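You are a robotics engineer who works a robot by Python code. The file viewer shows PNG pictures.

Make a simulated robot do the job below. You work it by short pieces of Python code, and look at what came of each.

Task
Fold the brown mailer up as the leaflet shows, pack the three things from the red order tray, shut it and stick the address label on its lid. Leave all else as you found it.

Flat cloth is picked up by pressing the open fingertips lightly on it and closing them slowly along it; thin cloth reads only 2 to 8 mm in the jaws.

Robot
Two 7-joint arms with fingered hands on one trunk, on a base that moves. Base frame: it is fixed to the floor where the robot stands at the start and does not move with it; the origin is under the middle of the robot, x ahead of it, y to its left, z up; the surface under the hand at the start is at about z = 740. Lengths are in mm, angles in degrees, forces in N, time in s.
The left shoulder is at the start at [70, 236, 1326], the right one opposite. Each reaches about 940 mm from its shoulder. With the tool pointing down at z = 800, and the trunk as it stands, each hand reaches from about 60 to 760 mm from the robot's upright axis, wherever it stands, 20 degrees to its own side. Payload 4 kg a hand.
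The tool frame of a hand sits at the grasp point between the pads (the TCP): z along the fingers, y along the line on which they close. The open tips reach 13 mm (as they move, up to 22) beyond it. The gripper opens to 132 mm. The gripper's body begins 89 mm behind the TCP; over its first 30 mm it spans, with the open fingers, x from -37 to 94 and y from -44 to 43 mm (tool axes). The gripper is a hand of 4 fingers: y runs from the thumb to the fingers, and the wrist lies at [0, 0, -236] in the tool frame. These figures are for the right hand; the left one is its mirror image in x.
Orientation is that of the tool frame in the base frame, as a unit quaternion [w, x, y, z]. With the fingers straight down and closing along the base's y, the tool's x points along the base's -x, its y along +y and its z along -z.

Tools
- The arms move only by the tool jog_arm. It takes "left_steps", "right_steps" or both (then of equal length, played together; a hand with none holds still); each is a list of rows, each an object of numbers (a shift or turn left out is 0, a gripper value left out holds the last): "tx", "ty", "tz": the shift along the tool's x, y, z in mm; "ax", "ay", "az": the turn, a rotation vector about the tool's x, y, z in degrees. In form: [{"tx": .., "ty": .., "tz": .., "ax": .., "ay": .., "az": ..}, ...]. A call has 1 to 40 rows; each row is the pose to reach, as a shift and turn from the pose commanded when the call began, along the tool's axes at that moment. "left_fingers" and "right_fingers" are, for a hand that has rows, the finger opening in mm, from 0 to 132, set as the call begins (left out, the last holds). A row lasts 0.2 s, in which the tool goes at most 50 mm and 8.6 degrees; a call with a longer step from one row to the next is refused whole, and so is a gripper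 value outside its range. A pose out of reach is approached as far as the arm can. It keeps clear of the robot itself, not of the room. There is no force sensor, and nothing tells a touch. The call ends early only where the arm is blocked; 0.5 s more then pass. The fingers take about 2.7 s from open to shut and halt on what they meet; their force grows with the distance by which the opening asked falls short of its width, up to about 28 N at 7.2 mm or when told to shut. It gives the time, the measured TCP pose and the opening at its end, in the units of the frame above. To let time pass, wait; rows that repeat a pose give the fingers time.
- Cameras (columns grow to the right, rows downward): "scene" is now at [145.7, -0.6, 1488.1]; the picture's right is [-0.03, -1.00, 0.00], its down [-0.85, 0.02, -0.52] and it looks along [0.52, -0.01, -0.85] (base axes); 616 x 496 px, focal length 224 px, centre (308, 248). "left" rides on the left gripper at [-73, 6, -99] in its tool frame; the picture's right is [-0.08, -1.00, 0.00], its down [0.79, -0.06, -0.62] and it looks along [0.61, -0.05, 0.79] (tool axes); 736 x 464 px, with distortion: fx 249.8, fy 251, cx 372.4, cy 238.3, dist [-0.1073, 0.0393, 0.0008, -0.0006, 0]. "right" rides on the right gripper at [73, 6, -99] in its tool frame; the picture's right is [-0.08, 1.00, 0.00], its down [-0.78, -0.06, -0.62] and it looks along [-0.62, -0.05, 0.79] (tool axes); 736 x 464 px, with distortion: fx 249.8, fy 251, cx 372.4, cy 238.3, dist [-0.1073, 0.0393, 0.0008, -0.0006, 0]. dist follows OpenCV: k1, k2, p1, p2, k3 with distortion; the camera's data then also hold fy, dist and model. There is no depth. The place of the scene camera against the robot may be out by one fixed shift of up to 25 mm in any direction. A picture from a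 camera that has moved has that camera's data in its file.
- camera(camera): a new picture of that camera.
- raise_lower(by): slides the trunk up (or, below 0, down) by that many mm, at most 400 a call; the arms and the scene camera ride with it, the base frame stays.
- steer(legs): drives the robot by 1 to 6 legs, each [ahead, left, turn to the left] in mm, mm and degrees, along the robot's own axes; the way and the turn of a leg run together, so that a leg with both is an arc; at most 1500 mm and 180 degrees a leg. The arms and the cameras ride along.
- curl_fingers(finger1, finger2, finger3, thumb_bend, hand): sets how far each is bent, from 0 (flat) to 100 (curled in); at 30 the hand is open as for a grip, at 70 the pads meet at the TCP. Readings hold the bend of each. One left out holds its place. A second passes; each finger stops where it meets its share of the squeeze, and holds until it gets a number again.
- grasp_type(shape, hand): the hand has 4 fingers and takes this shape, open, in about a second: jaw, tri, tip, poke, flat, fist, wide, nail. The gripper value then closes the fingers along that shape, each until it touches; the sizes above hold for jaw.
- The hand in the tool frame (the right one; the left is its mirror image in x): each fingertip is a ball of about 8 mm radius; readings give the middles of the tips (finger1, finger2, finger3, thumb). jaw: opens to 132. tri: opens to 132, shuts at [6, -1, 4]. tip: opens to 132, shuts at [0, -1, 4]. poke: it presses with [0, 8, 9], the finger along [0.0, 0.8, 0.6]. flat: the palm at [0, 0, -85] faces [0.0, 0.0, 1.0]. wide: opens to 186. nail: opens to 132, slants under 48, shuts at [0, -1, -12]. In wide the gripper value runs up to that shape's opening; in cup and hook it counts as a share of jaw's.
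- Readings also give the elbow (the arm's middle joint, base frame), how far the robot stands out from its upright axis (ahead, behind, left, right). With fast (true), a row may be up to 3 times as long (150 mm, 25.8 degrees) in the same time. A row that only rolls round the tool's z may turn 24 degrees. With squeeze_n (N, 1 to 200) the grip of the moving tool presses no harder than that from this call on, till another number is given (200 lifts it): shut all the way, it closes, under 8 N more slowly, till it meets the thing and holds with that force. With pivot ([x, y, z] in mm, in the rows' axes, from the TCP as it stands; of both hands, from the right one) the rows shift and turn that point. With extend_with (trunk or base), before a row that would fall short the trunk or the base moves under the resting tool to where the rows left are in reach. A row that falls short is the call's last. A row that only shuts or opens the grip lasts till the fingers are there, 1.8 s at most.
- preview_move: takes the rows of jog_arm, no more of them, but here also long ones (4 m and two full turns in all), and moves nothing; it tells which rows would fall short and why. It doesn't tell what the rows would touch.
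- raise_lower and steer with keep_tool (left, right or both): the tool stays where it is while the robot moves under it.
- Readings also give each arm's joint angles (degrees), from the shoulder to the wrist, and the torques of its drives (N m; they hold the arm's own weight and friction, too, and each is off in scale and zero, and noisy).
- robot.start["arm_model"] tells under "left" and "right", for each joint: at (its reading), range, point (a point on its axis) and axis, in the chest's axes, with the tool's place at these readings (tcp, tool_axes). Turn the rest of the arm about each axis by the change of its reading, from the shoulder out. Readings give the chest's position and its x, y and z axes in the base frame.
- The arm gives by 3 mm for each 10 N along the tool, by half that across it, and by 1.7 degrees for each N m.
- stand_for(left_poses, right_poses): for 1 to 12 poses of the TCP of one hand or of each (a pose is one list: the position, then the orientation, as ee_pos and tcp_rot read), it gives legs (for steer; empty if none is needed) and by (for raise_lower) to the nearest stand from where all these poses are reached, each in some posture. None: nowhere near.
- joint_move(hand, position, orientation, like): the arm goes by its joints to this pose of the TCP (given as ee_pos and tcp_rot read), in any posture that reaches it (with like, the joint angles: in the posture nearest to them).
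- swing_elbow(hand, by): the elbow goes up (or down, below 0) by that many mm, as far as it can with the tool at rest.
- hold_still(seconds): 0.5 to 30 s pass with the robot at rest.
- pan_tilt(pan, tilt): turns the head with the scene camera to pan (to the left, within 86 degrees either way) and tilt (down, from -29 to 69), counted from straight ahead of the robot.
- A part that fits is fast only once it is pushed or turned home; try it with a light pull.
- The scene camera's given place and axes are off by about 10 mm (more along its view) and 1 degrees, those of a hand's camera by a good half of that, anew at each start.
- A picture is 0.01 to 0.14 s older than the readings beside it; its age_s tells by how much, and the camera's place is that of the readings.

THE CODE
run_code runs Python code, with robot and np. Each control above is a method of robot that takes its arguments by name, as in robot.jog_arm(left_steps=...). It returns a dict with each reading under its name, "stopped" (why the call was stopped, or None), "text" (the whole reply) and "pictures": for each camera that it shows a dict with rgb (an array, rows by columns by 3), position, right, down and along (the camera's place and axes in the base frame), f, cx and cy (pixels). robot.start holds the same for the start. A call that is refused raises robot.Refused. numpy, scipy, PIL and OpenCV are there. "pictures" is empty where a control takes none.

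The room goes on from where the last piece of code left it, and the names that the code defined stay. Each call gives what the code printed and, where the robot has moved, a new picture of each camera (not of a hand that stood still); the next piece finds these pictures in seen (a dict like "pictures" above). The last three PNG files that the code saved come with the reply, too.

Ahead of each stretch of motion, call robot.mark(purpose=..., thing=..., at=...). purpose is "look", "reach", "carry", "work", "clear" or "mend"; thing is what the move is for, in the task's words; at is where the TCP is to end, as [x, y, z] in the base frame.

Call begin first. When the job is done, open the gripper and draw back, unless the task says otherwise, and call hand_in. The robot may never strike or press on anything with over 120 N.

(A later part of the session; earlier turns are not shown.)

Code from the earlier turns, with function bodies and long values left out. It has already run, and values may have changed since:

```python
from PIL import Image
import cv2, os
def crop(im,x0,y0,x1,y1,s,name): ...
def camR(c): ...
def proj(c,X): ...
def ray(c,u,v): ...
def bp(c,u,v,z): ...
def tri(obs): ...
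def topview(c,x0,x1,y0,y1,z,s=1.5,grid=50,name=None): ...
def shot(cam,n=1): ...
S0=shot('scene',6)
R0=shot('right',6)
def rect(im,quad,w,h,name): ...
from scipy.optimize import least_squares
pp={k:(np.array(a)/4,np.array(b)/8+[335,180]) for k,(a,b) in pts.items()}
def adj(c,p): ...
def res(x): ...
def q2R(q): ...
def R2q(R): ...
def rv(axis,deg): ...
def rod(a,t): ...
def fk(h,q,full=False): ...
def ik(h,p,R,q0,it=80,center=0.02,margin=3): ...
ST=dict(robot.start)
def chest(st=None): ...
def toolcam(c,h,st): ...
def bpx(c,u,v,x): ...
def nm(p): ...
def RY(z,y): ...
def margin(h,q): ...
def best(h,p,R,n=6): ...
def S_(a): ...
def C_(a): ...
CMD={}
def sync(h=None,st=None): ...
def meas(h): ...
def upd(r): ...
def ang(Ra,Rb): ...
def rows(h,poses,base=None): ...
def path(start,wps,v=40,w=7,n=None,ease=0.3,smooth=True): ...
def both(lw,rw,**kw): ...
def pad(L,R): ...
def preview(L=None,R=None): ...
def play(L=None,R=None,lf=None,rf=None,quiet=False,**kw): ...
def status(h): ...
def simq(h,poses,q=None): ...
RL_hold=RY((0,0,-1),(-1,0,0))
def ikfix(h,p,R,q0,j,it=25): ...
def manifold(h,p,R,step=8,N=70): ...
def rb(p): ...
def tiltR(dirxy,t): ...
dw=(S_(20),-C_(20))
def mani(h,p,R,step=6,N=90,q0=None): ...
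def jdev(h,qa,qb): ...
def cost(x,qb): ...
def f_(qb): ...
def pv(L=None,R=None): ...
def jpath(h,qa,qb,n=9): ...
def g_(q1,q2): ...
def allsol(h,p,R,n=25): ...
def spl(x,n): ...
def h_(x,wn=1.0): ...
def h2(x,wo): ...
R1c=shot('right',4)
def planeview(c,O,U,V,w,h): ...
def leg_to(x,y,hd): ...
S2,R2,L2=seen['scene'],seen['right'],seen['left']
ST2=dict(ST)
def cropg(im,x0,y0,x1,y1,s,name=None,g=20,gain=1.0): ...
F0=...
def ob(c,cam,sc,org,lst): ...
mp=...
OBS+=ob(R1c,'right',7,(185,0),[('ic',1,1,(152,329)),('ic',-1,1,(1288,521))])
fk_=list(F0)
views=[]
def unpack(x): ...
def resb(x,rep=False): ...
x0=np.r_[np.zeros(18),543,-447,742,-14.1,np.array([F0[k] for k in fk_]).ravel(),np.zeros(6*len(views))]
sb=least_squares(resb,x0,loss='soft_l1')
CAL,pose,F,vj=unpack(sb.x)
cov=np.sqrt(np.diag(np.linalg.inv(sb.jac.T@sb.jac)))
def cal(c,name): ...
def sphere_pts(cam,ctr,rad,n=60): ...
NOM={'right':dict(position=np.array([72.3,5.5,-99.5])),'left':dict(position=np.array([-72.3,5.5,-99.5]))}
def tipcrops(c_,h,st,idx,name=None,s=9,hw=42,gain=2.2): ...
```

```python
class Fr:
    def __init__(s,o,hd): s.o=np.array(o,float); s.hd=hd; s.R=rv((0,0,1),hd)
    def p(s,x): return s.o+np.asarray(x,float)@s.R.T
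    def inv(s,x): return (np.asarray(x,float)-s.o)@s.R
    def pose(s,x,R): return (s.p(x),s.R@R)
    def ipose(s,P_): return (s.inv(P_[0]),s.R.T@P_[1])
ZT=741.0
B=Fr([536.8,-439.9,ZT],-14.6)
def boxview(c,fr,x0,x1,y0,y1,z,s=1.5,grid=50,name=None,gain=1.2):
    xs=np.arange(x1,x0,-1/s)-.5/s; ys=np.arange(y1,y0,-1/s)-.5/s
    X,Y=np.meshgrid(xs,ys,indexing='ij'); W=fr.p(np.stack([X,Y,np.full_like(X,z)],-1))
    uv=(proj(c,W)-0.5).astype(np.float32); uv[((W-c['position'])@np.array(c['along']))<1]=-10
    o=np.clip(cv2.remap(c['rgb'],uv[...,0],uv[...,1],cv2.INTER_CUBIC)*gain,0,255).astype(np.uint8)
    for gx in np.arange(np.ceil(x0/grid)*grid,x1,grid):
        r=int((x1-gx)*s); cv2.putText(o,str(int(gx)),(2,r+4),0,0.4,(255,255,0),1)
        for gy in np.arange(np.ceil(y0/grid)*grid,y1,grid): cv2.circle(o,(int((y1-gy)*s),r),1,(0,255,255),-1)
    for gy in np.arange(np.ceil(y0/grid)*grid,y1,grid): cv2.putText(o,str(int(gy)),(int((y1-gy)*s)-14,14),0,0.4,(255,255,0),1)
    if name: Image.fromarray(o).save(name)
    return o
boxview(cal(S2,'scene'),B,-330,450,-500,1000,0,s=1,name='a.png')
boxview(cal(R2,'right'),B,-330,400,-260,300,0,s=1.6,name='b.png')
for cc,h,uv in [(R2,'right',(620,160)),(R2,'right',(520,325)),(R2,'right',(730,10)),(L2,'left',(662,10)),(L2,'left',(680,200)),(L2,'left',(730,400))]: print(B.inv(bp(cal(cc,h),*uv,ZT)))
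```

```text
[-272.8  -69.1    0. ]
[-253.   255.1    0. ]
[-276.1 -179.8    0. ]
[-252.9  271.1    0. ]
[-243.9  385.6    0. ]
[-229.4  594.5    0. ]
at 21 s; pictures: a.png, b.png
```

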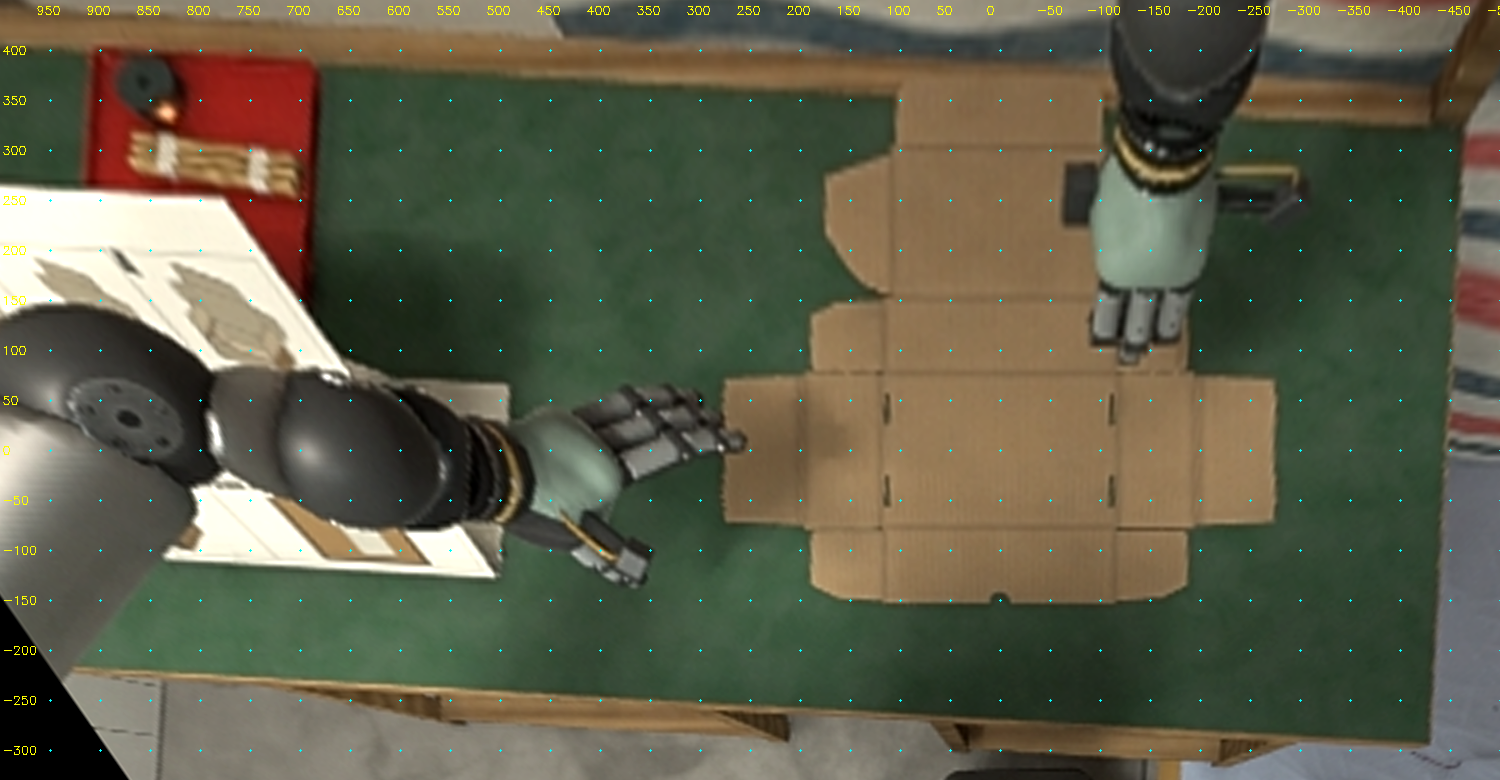

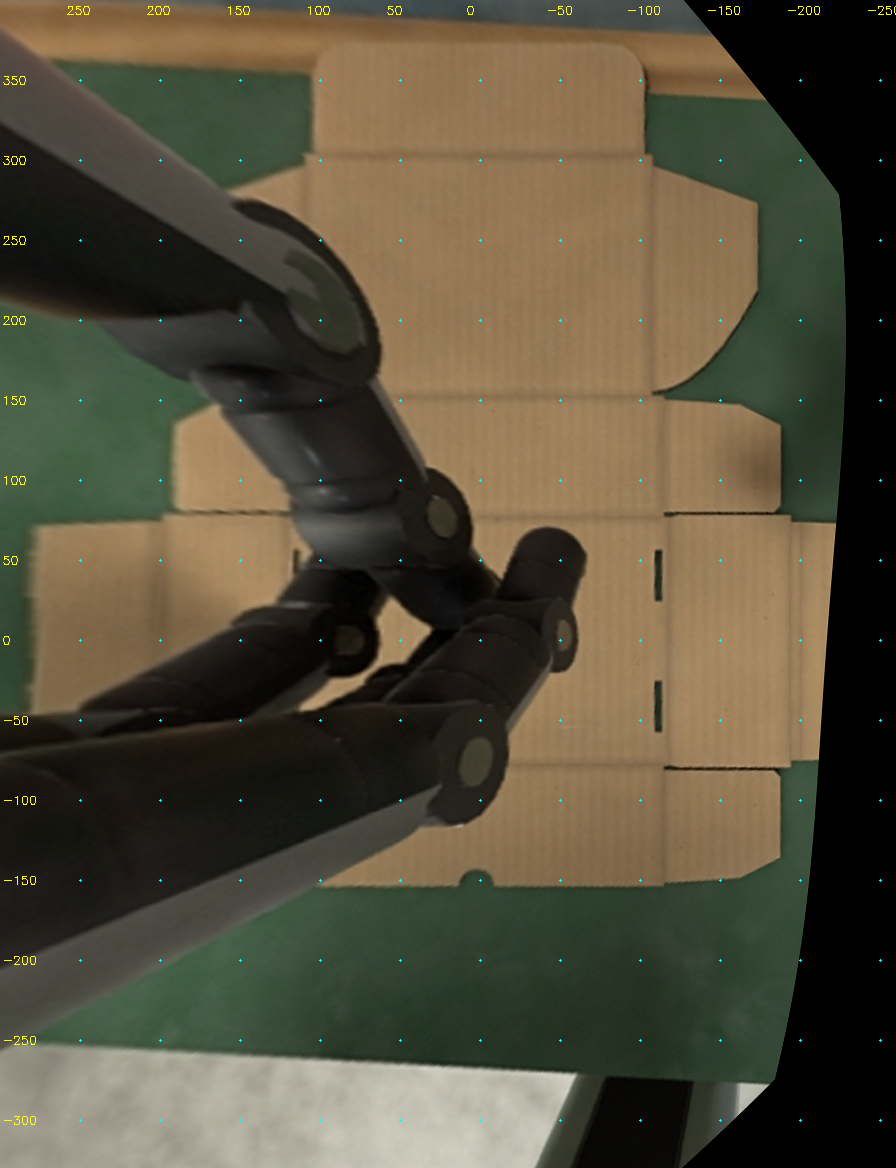

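```python
robot.mark(purpose='reach',thing='brown mailer',at=B.p([15,-45,12]).round().tolist())
r=upd(robot.grasp_type(shape='nail',hand='left')); print(ST['left_fingertips'],ST['left_bend'])
RLw=tiltR(dw,8)
L=path(CMD['left'],[B.pose((40,200,95),RLw)],n=14)
R=path(CMD['right'],[B.pose((15,-45,45),RL_hold),B.pose((15,-45,12),RL_hold)],v=[22,8])
print(len(R),pv(L,R))
r=play(L,R,lf=40,rf=12)
print(B.inv(meas('right')[0]),ST['right_fingertips'],ST['left_fingertips'],ST['right_joint torques'],ST['left_bend'])
```

```text
[[-22.3, 98.9, -8.8], [-0.6, 74.1, 4.9], [23.3, 98.2, -8.1], [-0.1, -76.0, 2.6]] [5.0, 30.0, 5.0, 24.0]
12 every row is in reach
left pos [ 625.3 -256.7  838.4] err [-0.6 -0.3  2.4] rot err [0.1 0.4 0.1] w 38.4 q [ 63.  36. -77.  76. -75. -15.  53.]
right pos [ 539.6 -487.2  758.2] err [-0.4  0.   5.2] rot err [-0.1  0.1  0.5] w 12.6 q [  79.    2. -127.   63.  -52.    6.  -22.]
[ 14.6 -45.1  17.2] [[23.0, 15.3, 5.2], [-0.6, 13.8, 5.1], [-22.2, 13.6, 5.0], [-0.3, -15.2, 3.1]] [[-22.5, 97.9, -8.1], [-0.2, 27.0, -11.0], [22.9, 98.1, -7.8], [-0.4, -30.3, -11.9]] [16.0, -0.35, 5.37, -1.27, 0.54, -0.32, 0.06] [5.0, 63.0, 5.0, 43.0]
at 27 s; pictures: scene, right, left
```

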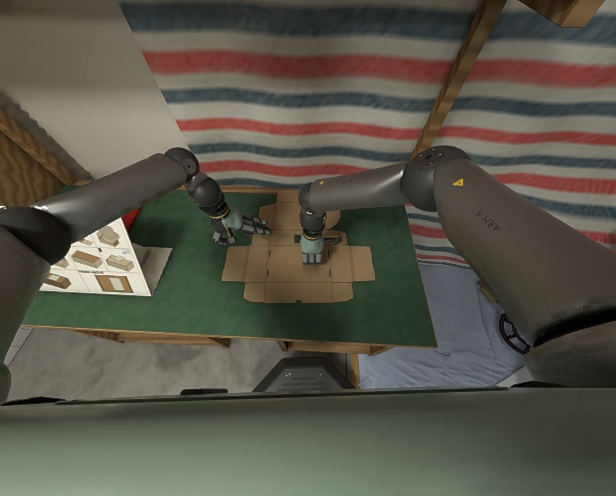

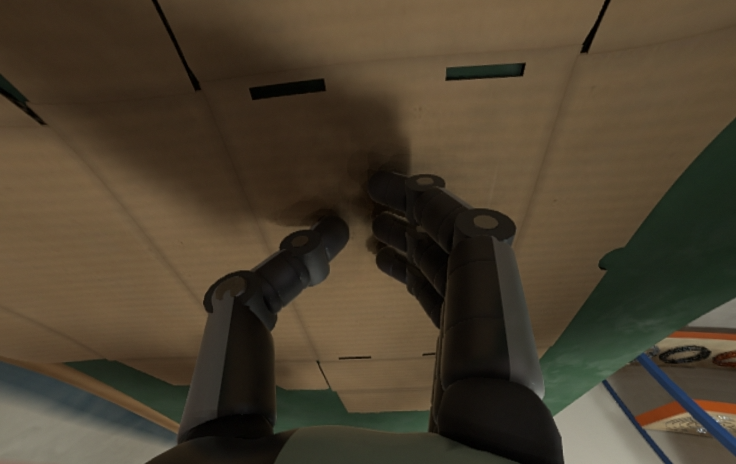

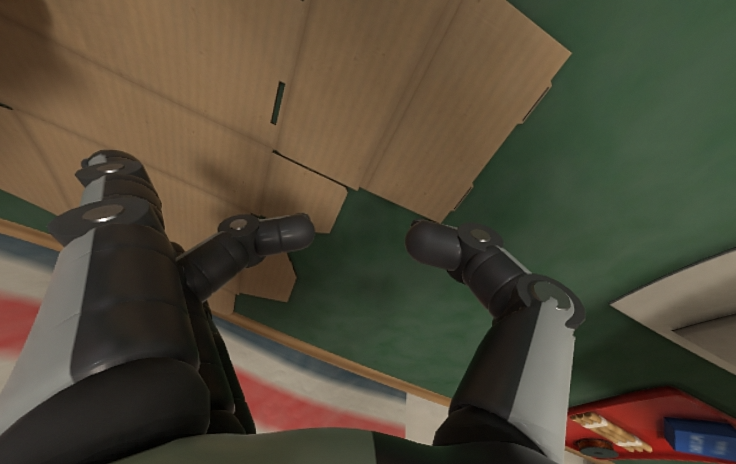

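```python
R3,L3=seen['right'],seen['left']; ST3=dict(ST)
cropg(R3['rgb'],130,20,660,400,3,'a.png',gain=1.8)
cropg(L3['rgb'],180,0,620,340,3,'b.png',gain=1.6)
cropg(L3['rgb'],390,195,600,335,7,'c.png',gain=2.2)
```

```text
at 27 s; pictures: a.png, b.png, c.png
```

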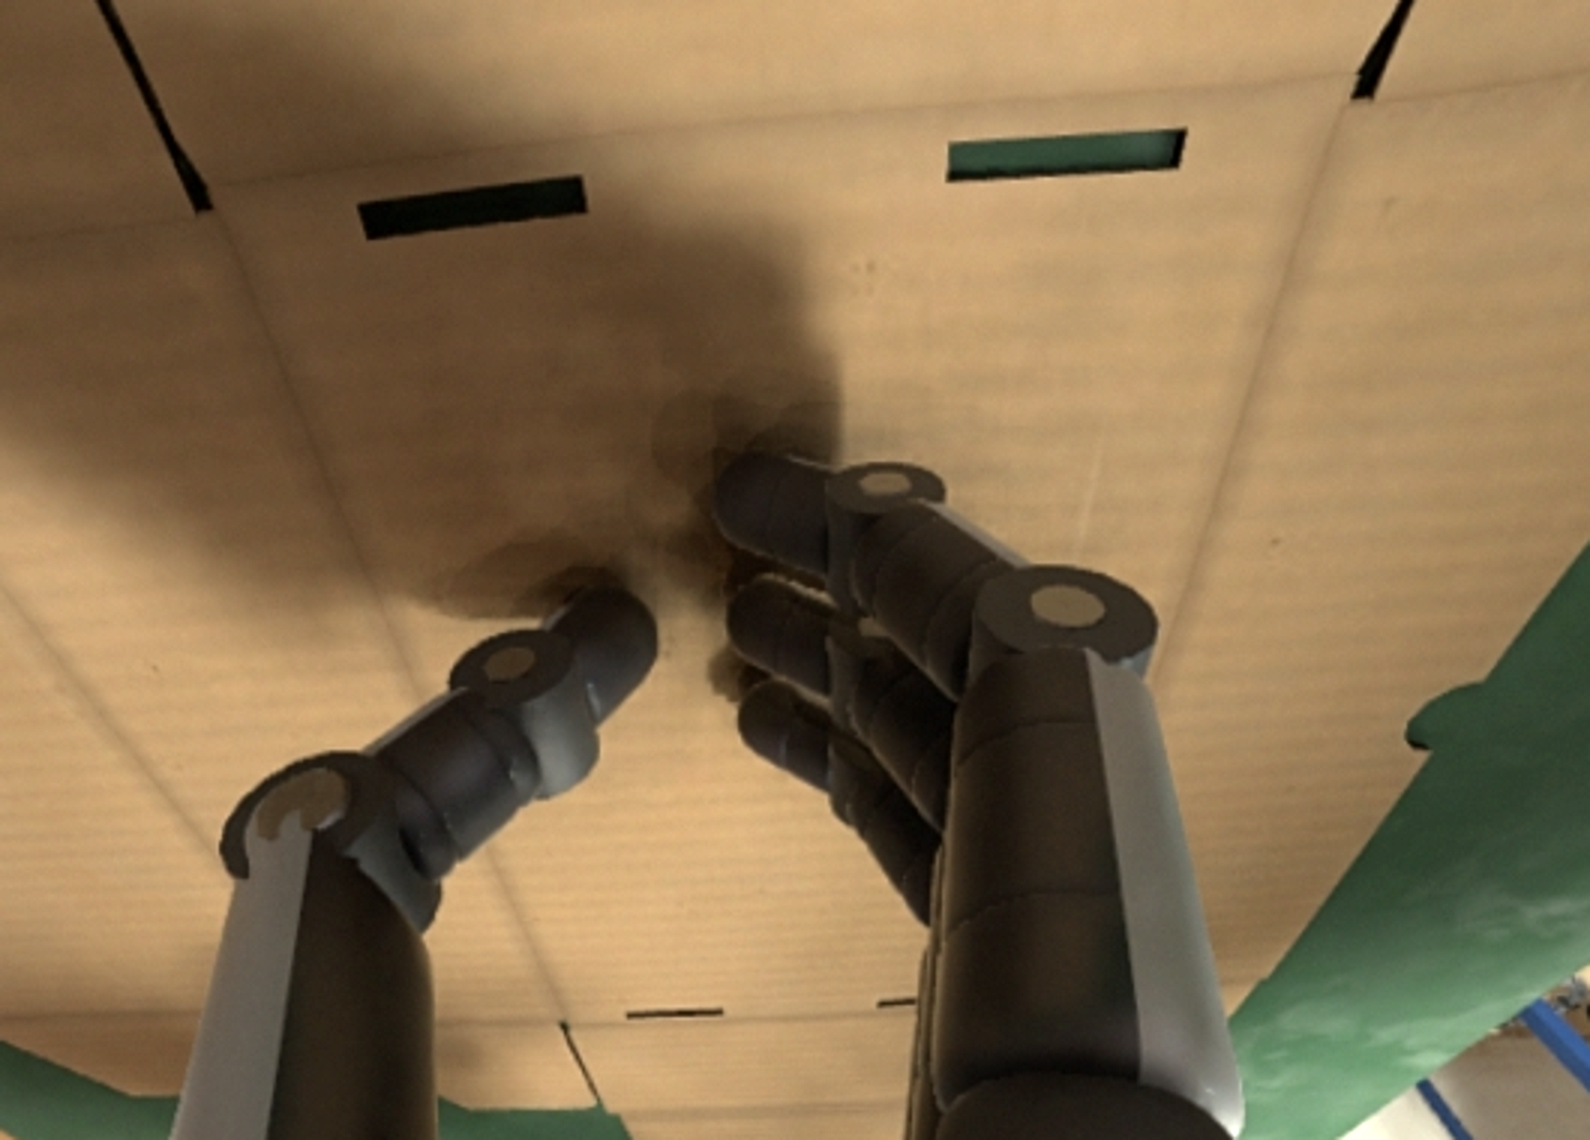

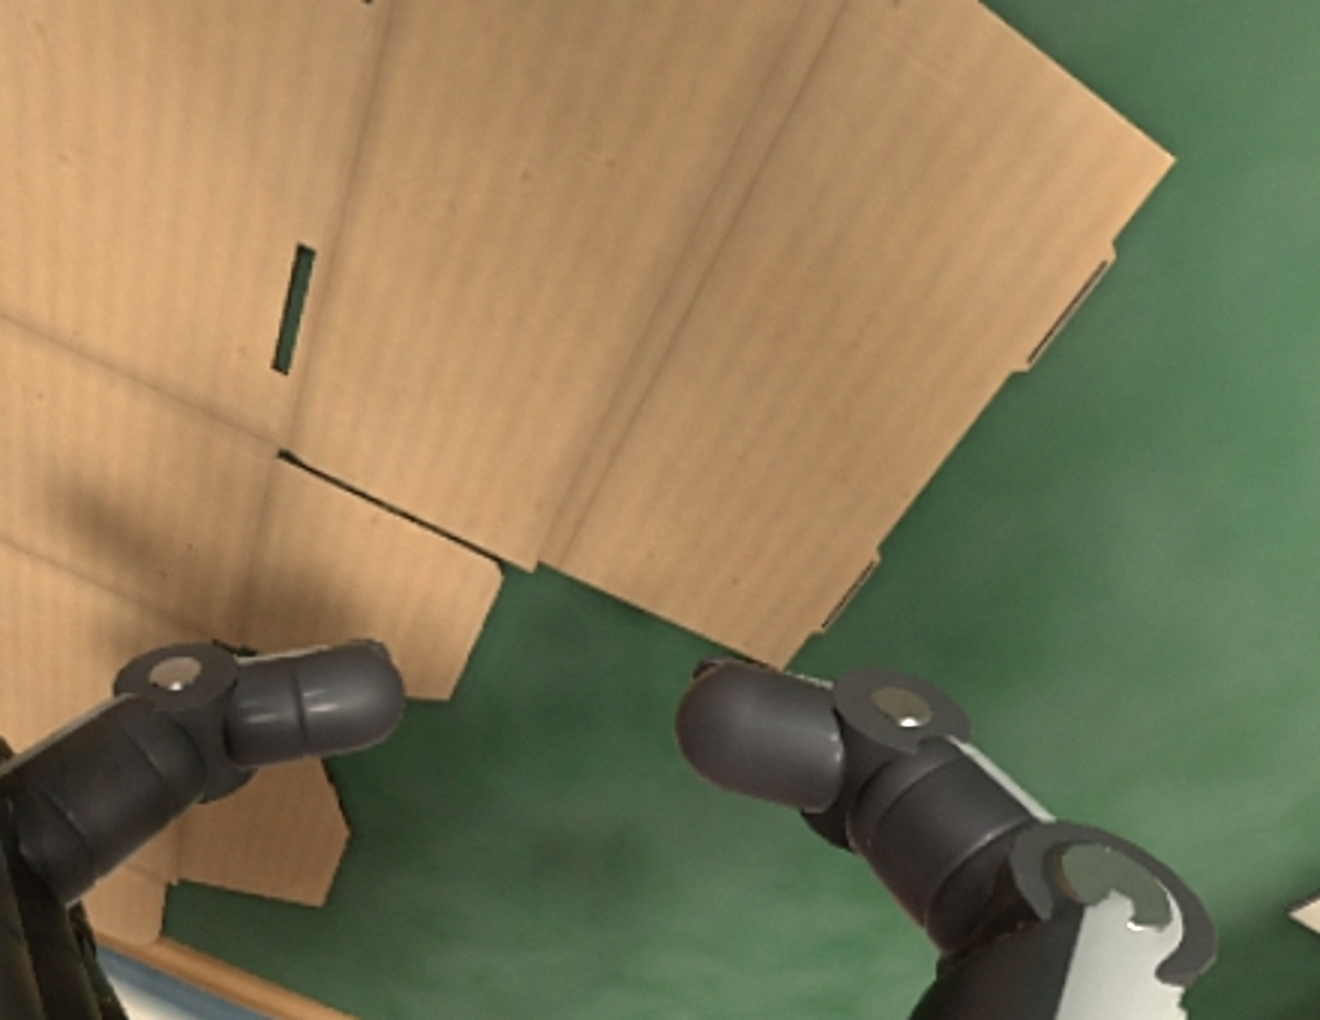

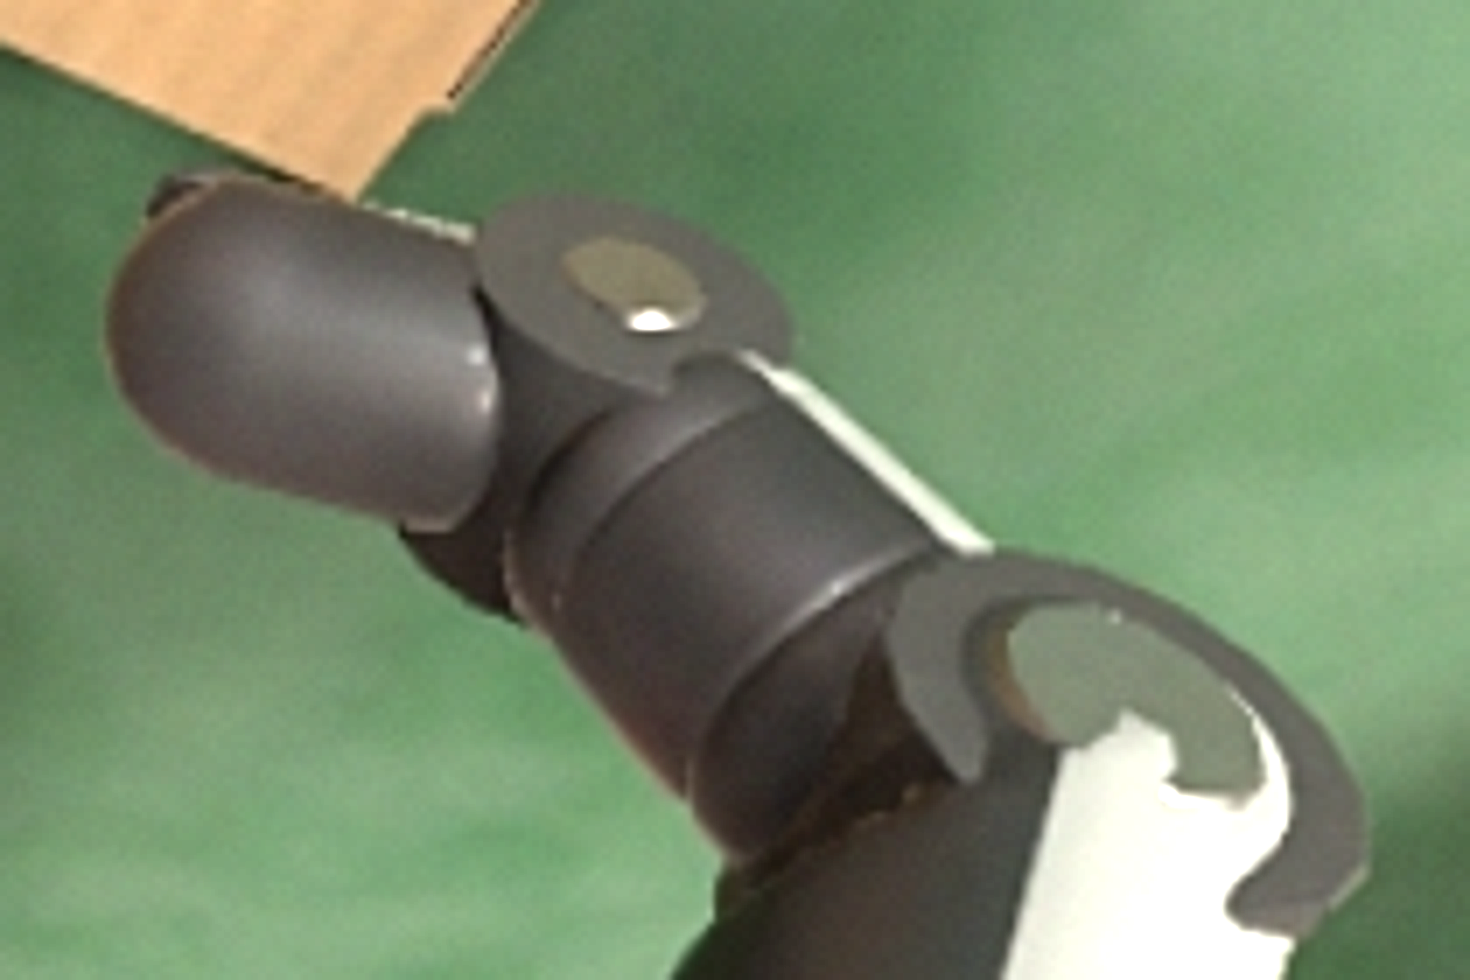

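```python
OBS+=ob(R3,'right',3,(130,20),[('so',1,-1,(362,222)),('si',1,-1,(585,194)),('si',-1,-1,(948,162)),('so',-1,-1,(1183,148)),('cut',1,-1,(205,211)),('cut',-1,-1,(1362,99)),('so',1,1,(627,1015)),('si',1,1,(722,1012)),('cut',1,1,(563,1022))])
OBS+=ob(L3,'left',3,(180,0),[('si',1,1,(307,246)),('so',1,1,(279,372)),('cut',1,1,(278,453)),('oc',1,1,(533,574)),('ic',-1,1,(1176,158)),('ic',1,1,(782,668)),('el',1,1,(504,577)),('et',1,1,(449,700)),('w1',1,1,(351,831)),('w2',1,1,(323,906)),('lc',1,1,(176,884))])
views+= [R3,L3]
x0=np.r_[sb.x,np.zeros(12)]
def resb2(x): return np.r_[resb(x),(x[20]-744.8)/0.7]
sb=least_squares(resb2,x0,loss='soft_l1'); resb(sb.x,True)
CAL,pose,F,vj=unpack(sb.x); cov=np.sqrt(np.diag(np.linalg.inv(sb.jac.T@sb.jac)))
print(sb.cost,{k:v.round(2).tolist() for k,v in CAL.items()},pose,cov[:22].round(2).tolist()); print(F); print(vj)
ctl=toolcam(cal(L3,'left'),'left',ST3); ctr_=toolcam(cal(R3,'right'),'right',ST3); print(ctl['position'],ctr_['position'])
for n_,uv,x in [('L thumb DIP',(633/7+390,283/7+195),-10),('L thumb PIP',(1125/7+390,700/7+195),-11),('L thumb nail tip',(150/7+390,200/7+195),0),('L thumb tip ctr',(262/7+390,335/7+195),0),('L f2 DIP',(176/3+180,673/3),-9),('L f2 ctr',(353/3+180,694/3),0),('L f1 DIP',(110,168),-32),('L f1 PIP',(101,214),-33)]: print(n_,bpx(ctl,*uv,x))
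for n_,uv,x in [('R thumb DIP',(511/3+130,663/3+20),10),('R thumb PIP',(302/3+130,802/3+20),11),('R f1 DIP',(885/3+130,483/3+20),32),('R f1 PIP',(1067/3+130,605/3+20),33)]: print(n_,bpx(ctr_,*uv,x))
c0=toolcam(cal(R0,'right'),'right',robot.start)
for n_,(u,v),x in [('fDIP',(1172,128),32),('fPIP',(1225,283),33),('tDIP',(197,333),10),('tPIP',(165,480),11)]: print('open',n_,bpx(c0,u/3+140,v/3+140,x))
```

```text
0 right ek 1 -1 [-0.  -0.8]
0 right oc 1 1 [1.3 0.2]
0 right lc 1 1 [1.3 0.4]
1 left cut -1 1 [-0.8 -0.1]
1 left lc 1 -1 [0.1 1.7]
3 right cut -1 1 [-1.1 -0.4]
3 right cut 1 -1 [-0.9  0.2]
3 right so -1 -1 [1.4 0.2]
3 right w1 1 1 [-0.3 -1.4]
76.89973481588075 {'scene': [5.89, 1.19, -0.98, -0.15, 0.39, -0.32], 'right': [6.99, -0.53, -4.77, 0.15, -0.41, 0.75], 'left': [5.2, 6.38, 3.28, 0.18, 0.04, -0.17]} [ 535.8 -439.6  744.7  -14.7] [2.44, 3.79, 2.51, 0.26, 0.16, 0.16, 0.99, 0.89, 1.15, 0.09, 0.14, 0.13, 1.1, 1.06, 1.44, 0.16, 0.15, 0.16, 0.91, 0.93, 0.69, 0.13]
{'so': array([ 56.6, 112.1]), 'si': array([ 24.7, 112.1]), 'cut': array([ 78.5, 116. ]), 'oc': array([ 78.1, 194.6]), 'ic': array([ 70.9, 273.6]), 'et': array([134.4, 187.9]), 'ek': array([147., 163.]), 'el': array([ 84. , 187.8]), 'wt': array([152. , 115.9]), 'w1': array([217.8, 173.6]), 'w2': array([272.7, 173.3]), 'lc': array([302., 108.]), 'wr': array([153.6, 108.1])}
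[[ 0.6  0.8 -1.8 -0.   0.  -0.1]
 [-0.2 -0.2 -0.8  0.1 -0.1 -0.1]
 [ 0.1 -0.1  0.1  0.   0.  -0. ]
 [-0.1 -0.2  0.2 -0.   0.1  0.1]
 [-0.1  0.1 -0.1 -0.  -0.   0. ]
 [ 0.  -0.3 -0.2  0.  -0.   0. ]
 [-0.3 -0.   1.   0.  -0.1  0. ]
 [ 0.3  0.3  1.2 -0.1  0.1  0.1]]
[ -67.4    0.4 -100.5] [  76.7   12.3 -103.2]
L thumb DIP [-10.  -48.7 -20.1]
L thumb PIP [-11.  -61.6 -51.4]
L thumb nail tip [  0.  -23.9  -0.3]
L thumb tip ctr [  0.  -29.4 -14.6]
L f2 DIP [ -9.   48.5 -22.1]
L f2 ctr [  0.   28.3 -12.4]
L f1 DIP [-32.   83.8 -26.8]
L f1 PIP [-33.   62.3 -53.7]
R thumb DIP [ 10.  -26.3 -15.4]
R thumb PIP [ 11.  -47.5 -42.2]
R f1 DIP [ 32.   29.7 -10.9]
R f1 PIP [ 33.   42.4 -42.9]
open fDIP [ 32.   67.8 -22.4]
open fPIP [ 33.   56.3 -53.7]
open tDIP [ 10.  -69.7 -20.4]
open tPIP [ 11.  -56.9 -49.8]
at 27 s; pictures: none, as the robot has not moved
```

```python
ZT=743.0
B0=Fr([pose[0],pose[1],ZT],pose[3])
B=Fr(B0.p([-137,0,0]),B0.hd)
NT=np.array([0,-24,-1.5])
def at(fr,pt,R,tp): return fr.pose(np.array(pt,float)-R@tp,R)
dw=np.array([S_(30),-C_(30),0]); E=np.array([200,163,0.])
RLw=tiltR(dw,8)
p0,R0_=CMD['right']
R=path(CMD['right'],[(p0+B0.R@[-137,0,1.0],R0_)],v=16,ease=0.8)
L=path(CMD['left'],[at(B,E-dw*14+[0,0,16],RLw,NT)],n=len(R),ease=0.8)
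print(len(R),pv(L,R))
robot.mark(purpose='work',thing='brown mailer',at=R[-1][0].round().tolist())
r=play(L,R)
print(ST['right_fingertips'],ST['right_joint torques'],B.inv(meas('left')[0]+meas('left')[1]@NT))
```

```text
13 every row is in reach
left pos [ 640.5 -307.7  760.8] err [-0.3 -0.1 -0.1] rot err [-0.1  0.2 -0.1] w 39.3 q [ 59.  24. -79.  59. -65. -18.  54.]
right pos [ 411.5 -452.8  757.9] err [ 4.  -0.4  3.9] rot err [-0.2 -0.6  0.2] w 13.0 q [  78.    9. -124.   93.  -54.  -14.   -6.]
[[23.0, 15.3, 5.2], [0.4, 14.2, 6.4], [-22.2, 13.6, 5.0], [0.4, -18.1, 4.4]] [11.75, -1.24, 4.57, 2.29, -0.4, 1.4, 0.18] [192.8 174.9  15.9]
at 30 s; pictures: scene, right, left
```

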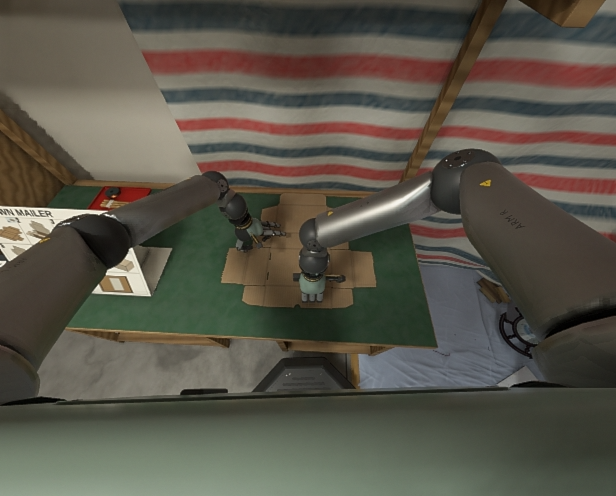

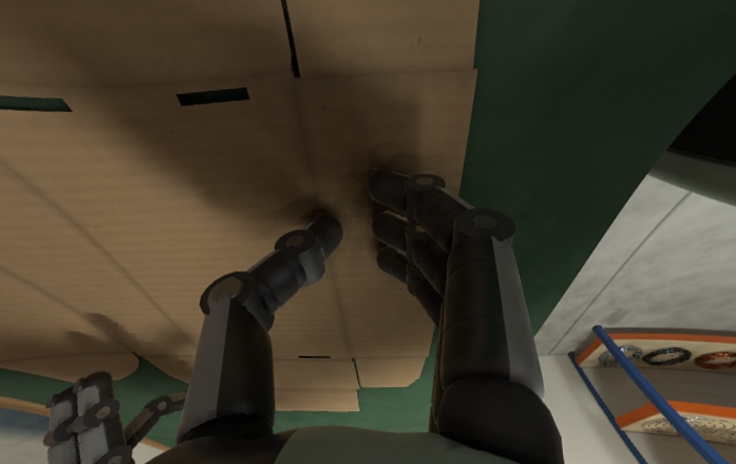

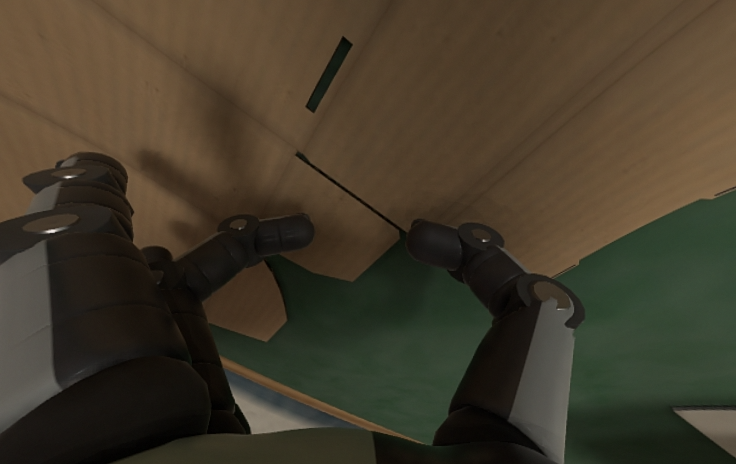

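```python
R4,L4,S4=seen['right'],seen['left'],seen['scene']; ST4=dict(ST)
# refit without the touch height, with ball centres
TIPOBS=[(R3,'right',ST3,0,(764/3+130,499/3+20)),(R3,'right',ST3,1,(768/3+130,618/3+20)),(R3,'right',ST3,2,(774/3+130,717/3+20)),(R3,'right',ST3,3,(613/3+130,632/3+20)),
 (R0,'right',robot.start,3,(186+372/9,195+405/9)),(R0,'right',robot.start,0,(468+(1130-756)/9,133+395/9)),
 (L2,'left',ST2,0,(155+378/9,116+405/9)),(L2,'left',ST2,3,(463+(1145-756)/9,182+398/9)),(L3,'left',ST3,3,(262/7+390,335/7+195)),(L3,'left',ST3,1,(353/3+180,694/3))]
def resb3(x):
    cal_=unpack(x)[0]; r=[]
    for c_,h,st,i,uv in TIPOBS:
        t=toolcam(c_,h,st); t['position']=NOM[h]['position']
        r+=list((proj(adj(t,cal_[h]),np.array(st[h+'_fingertips'][i],float))-uv)/1.5)
    return np.r_[resb(x),r]
s3=least_squares(resb3,sb.x,loss='soft_l1'); CAL3,pose3,F3,vj3=unpack(s3.x); cov=np.sqrt(np.diag(np.linalg.inv(s3.jac.T@s3.jac)))
print(s3.cost,{k:v.round(2).tolist() for k,v in CAL3.items()},pose3,cov[18:22].round(2)); print(resb3(s3.x)[-20:]*1.5); print(F3)
boxview(cal(R4,'right'),B0,-200,200,-200,200,1.7,s=2.5,name='a.png',gain=1.6);
```

```text
83.8372436121444 {'scene': [6.29, 2.38, -0.53, -0.15, 0.39, -0.35], 'right': [7.35, -1.67, -4.54, 0.13, -0.38, 0.74], 'left': [5.75, 4.36, 3.82, 0.18, 0.03, -0.21]} [ 535.1 -440.   743.5  -14.7] [0.6 0.6 0.9 0.1]
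[ 1.6 -0.6  0.   1.  -0.2 -1.4 -3.2  2.3 -0.3 -0.4  1.2  0.1 -0.2  0.4  0.2  0.7 -0.5 -3.4  0.5 -1.3]
{'so': array([ 56.6, 112.2]), 'si': array([ 24.7, 112.1]), 'cut': array([ 78.5, 116.1]), 'oc': array([ 78.1, 194.6]), 'ic': array([ 70.9, 273.7]), 'et': array([134.4, 187.9]), 'ek': array([147.1, 163.1]), 'el': array([ 84. , 187.9]), 'wt': array([152., 116.]), 'w1': array([217.9, 173.6]), 'w2': array([272.8, 173.4]), 'lc': array([302.1, 108.1]), 'wr': array([153.7, 108.2])}
at 30 s; pictures: a.png
```

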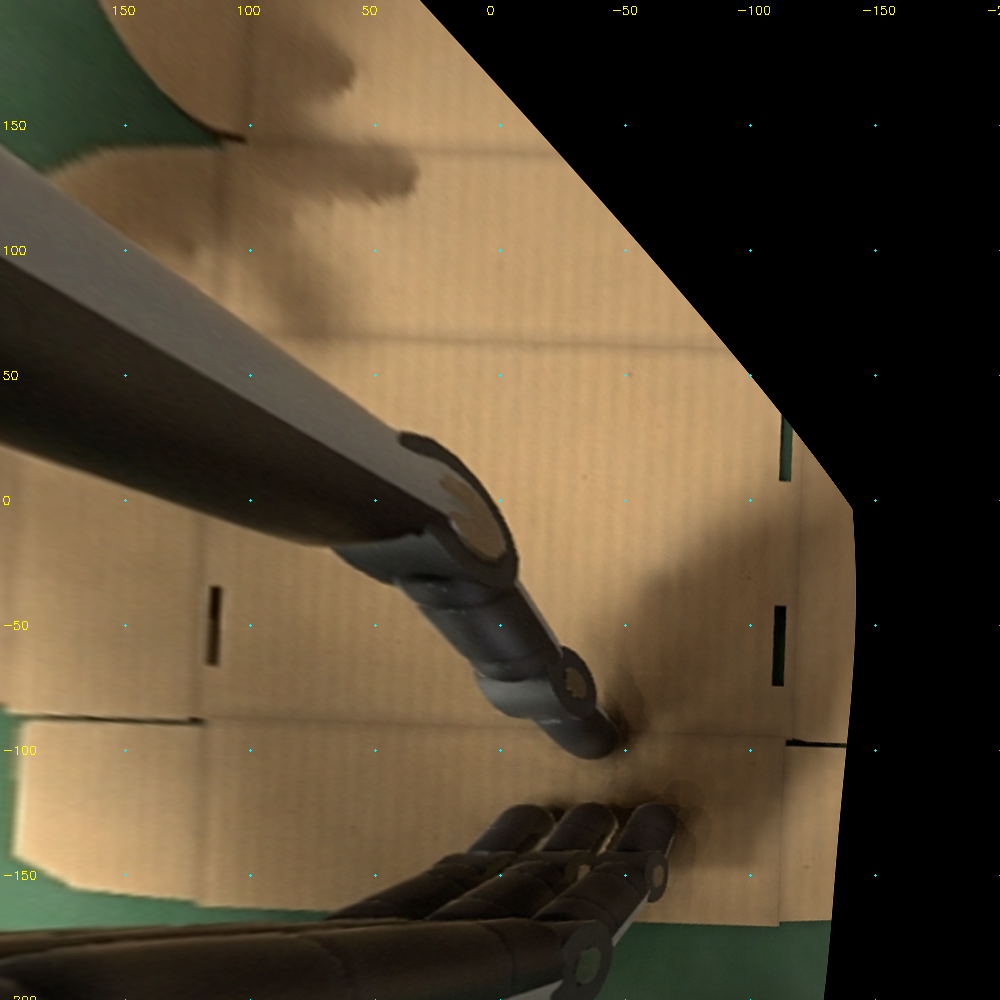

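```python
CAL,F=CAL3,F3; ZT=741.8
B0=Fr([pose3[0],pose3[1],ZT],pose3[3]); B1=Fr(B0.p([-14.5,0,0]),B0.hd-2.0)
R=path(CMD['right'],[B1.pose((-100,-45,30),RL_hold),B1.pose((-25,-35,34),RL_hold),B1.pose((-20,-35,10.5),RL_hold)],v=[12,16,5],ease=0.3)
print(len(R),pv(None,R))
robot.mark(purpose='mend',thing='brown mailer',at=R[-1][0].round().tolist())
r=play(None,R,rf=132); print(ST['right_fingertips'],ST['right_joint torques'])
p0,R0_=CMD['right']
R=path(CMD['right'],[(p0+B0.R@[-124,0,0],R0_)],v=14,ease=0.8)
robot.mark(purpose='work',thing='brown mailer',at=R[-1][0].round().tolist())
r=play(None,R); print(ST['right_fingertips'],ST['right_joint torques'])
```

```text
14 every row is in reach
right pos [ 490.4 -463.8  755.9] err [-1.5  0.3  3.6] rot err [-0.2  0.1  0.4] w 130.6 q [  78.    4. -124.   74.  -54.   -3.  -15.]
[[23.1, 73.8, 4.9], [-0.6, 73.7, 5.2], [-23.1, 73.7, 4.8], [-0.6, -76.0, 3.1]] [17.29, -0.55, 7.14, -0.11, -0.23, -0.01, 0.11]
right pos [ 372.9 -432.8  755.2] err [ 1.  -0.2  2.9] rot err [-0.1  0.1  0.3] w 131.4 q [  76.    8. -123.   97.  -56.  -18.    1.]
[[23.1, 73.8, 4.9], [-0.6, 73.7, 5.2], [-23.2, 74.8, 5.4], [0.0, -75.0, 4.1]] [12.47, -1.18, 7.23, 2.21, -0.13, 0.62, 0.15]
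at 37 s; pictures: scene, right
```

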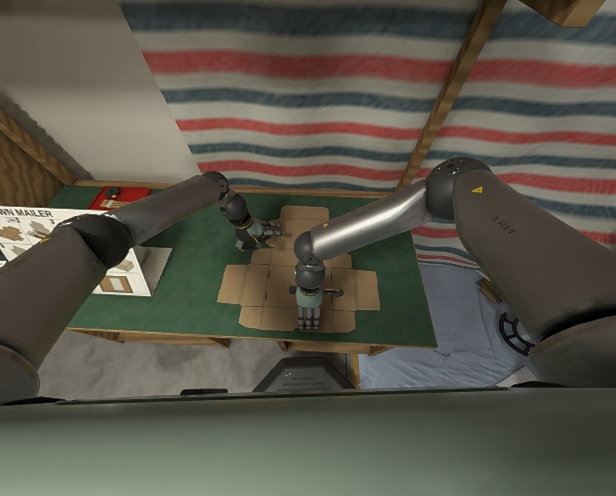

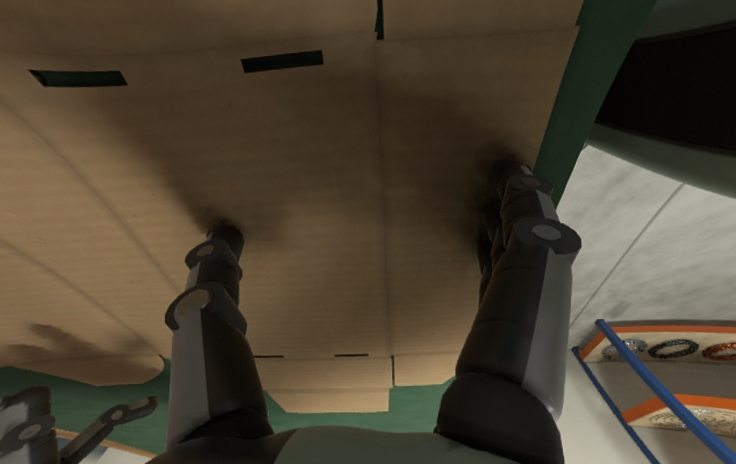

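```python
R5,S5=seen['right'],seen['scene']; L5=shot('left'); ST5=dict(ST)
boxview(cal(L3,'left'),B0,-20,130,95,290,1.7,s=6,grid=10,name='a.png',gain=1.6)
boxview(cal(R5,'right'),B0,-260,60,-170,170,1.7,s=3,grid=20,name='b.png',gain=1.8)
boxview(cal(L5,'left'),B0,-60,260,-20,300,1.7,s=3,grid=20,name='c.png',gain=1.8);
```

```text
at 37 s; pictures: a.png, b.png, c.png
```

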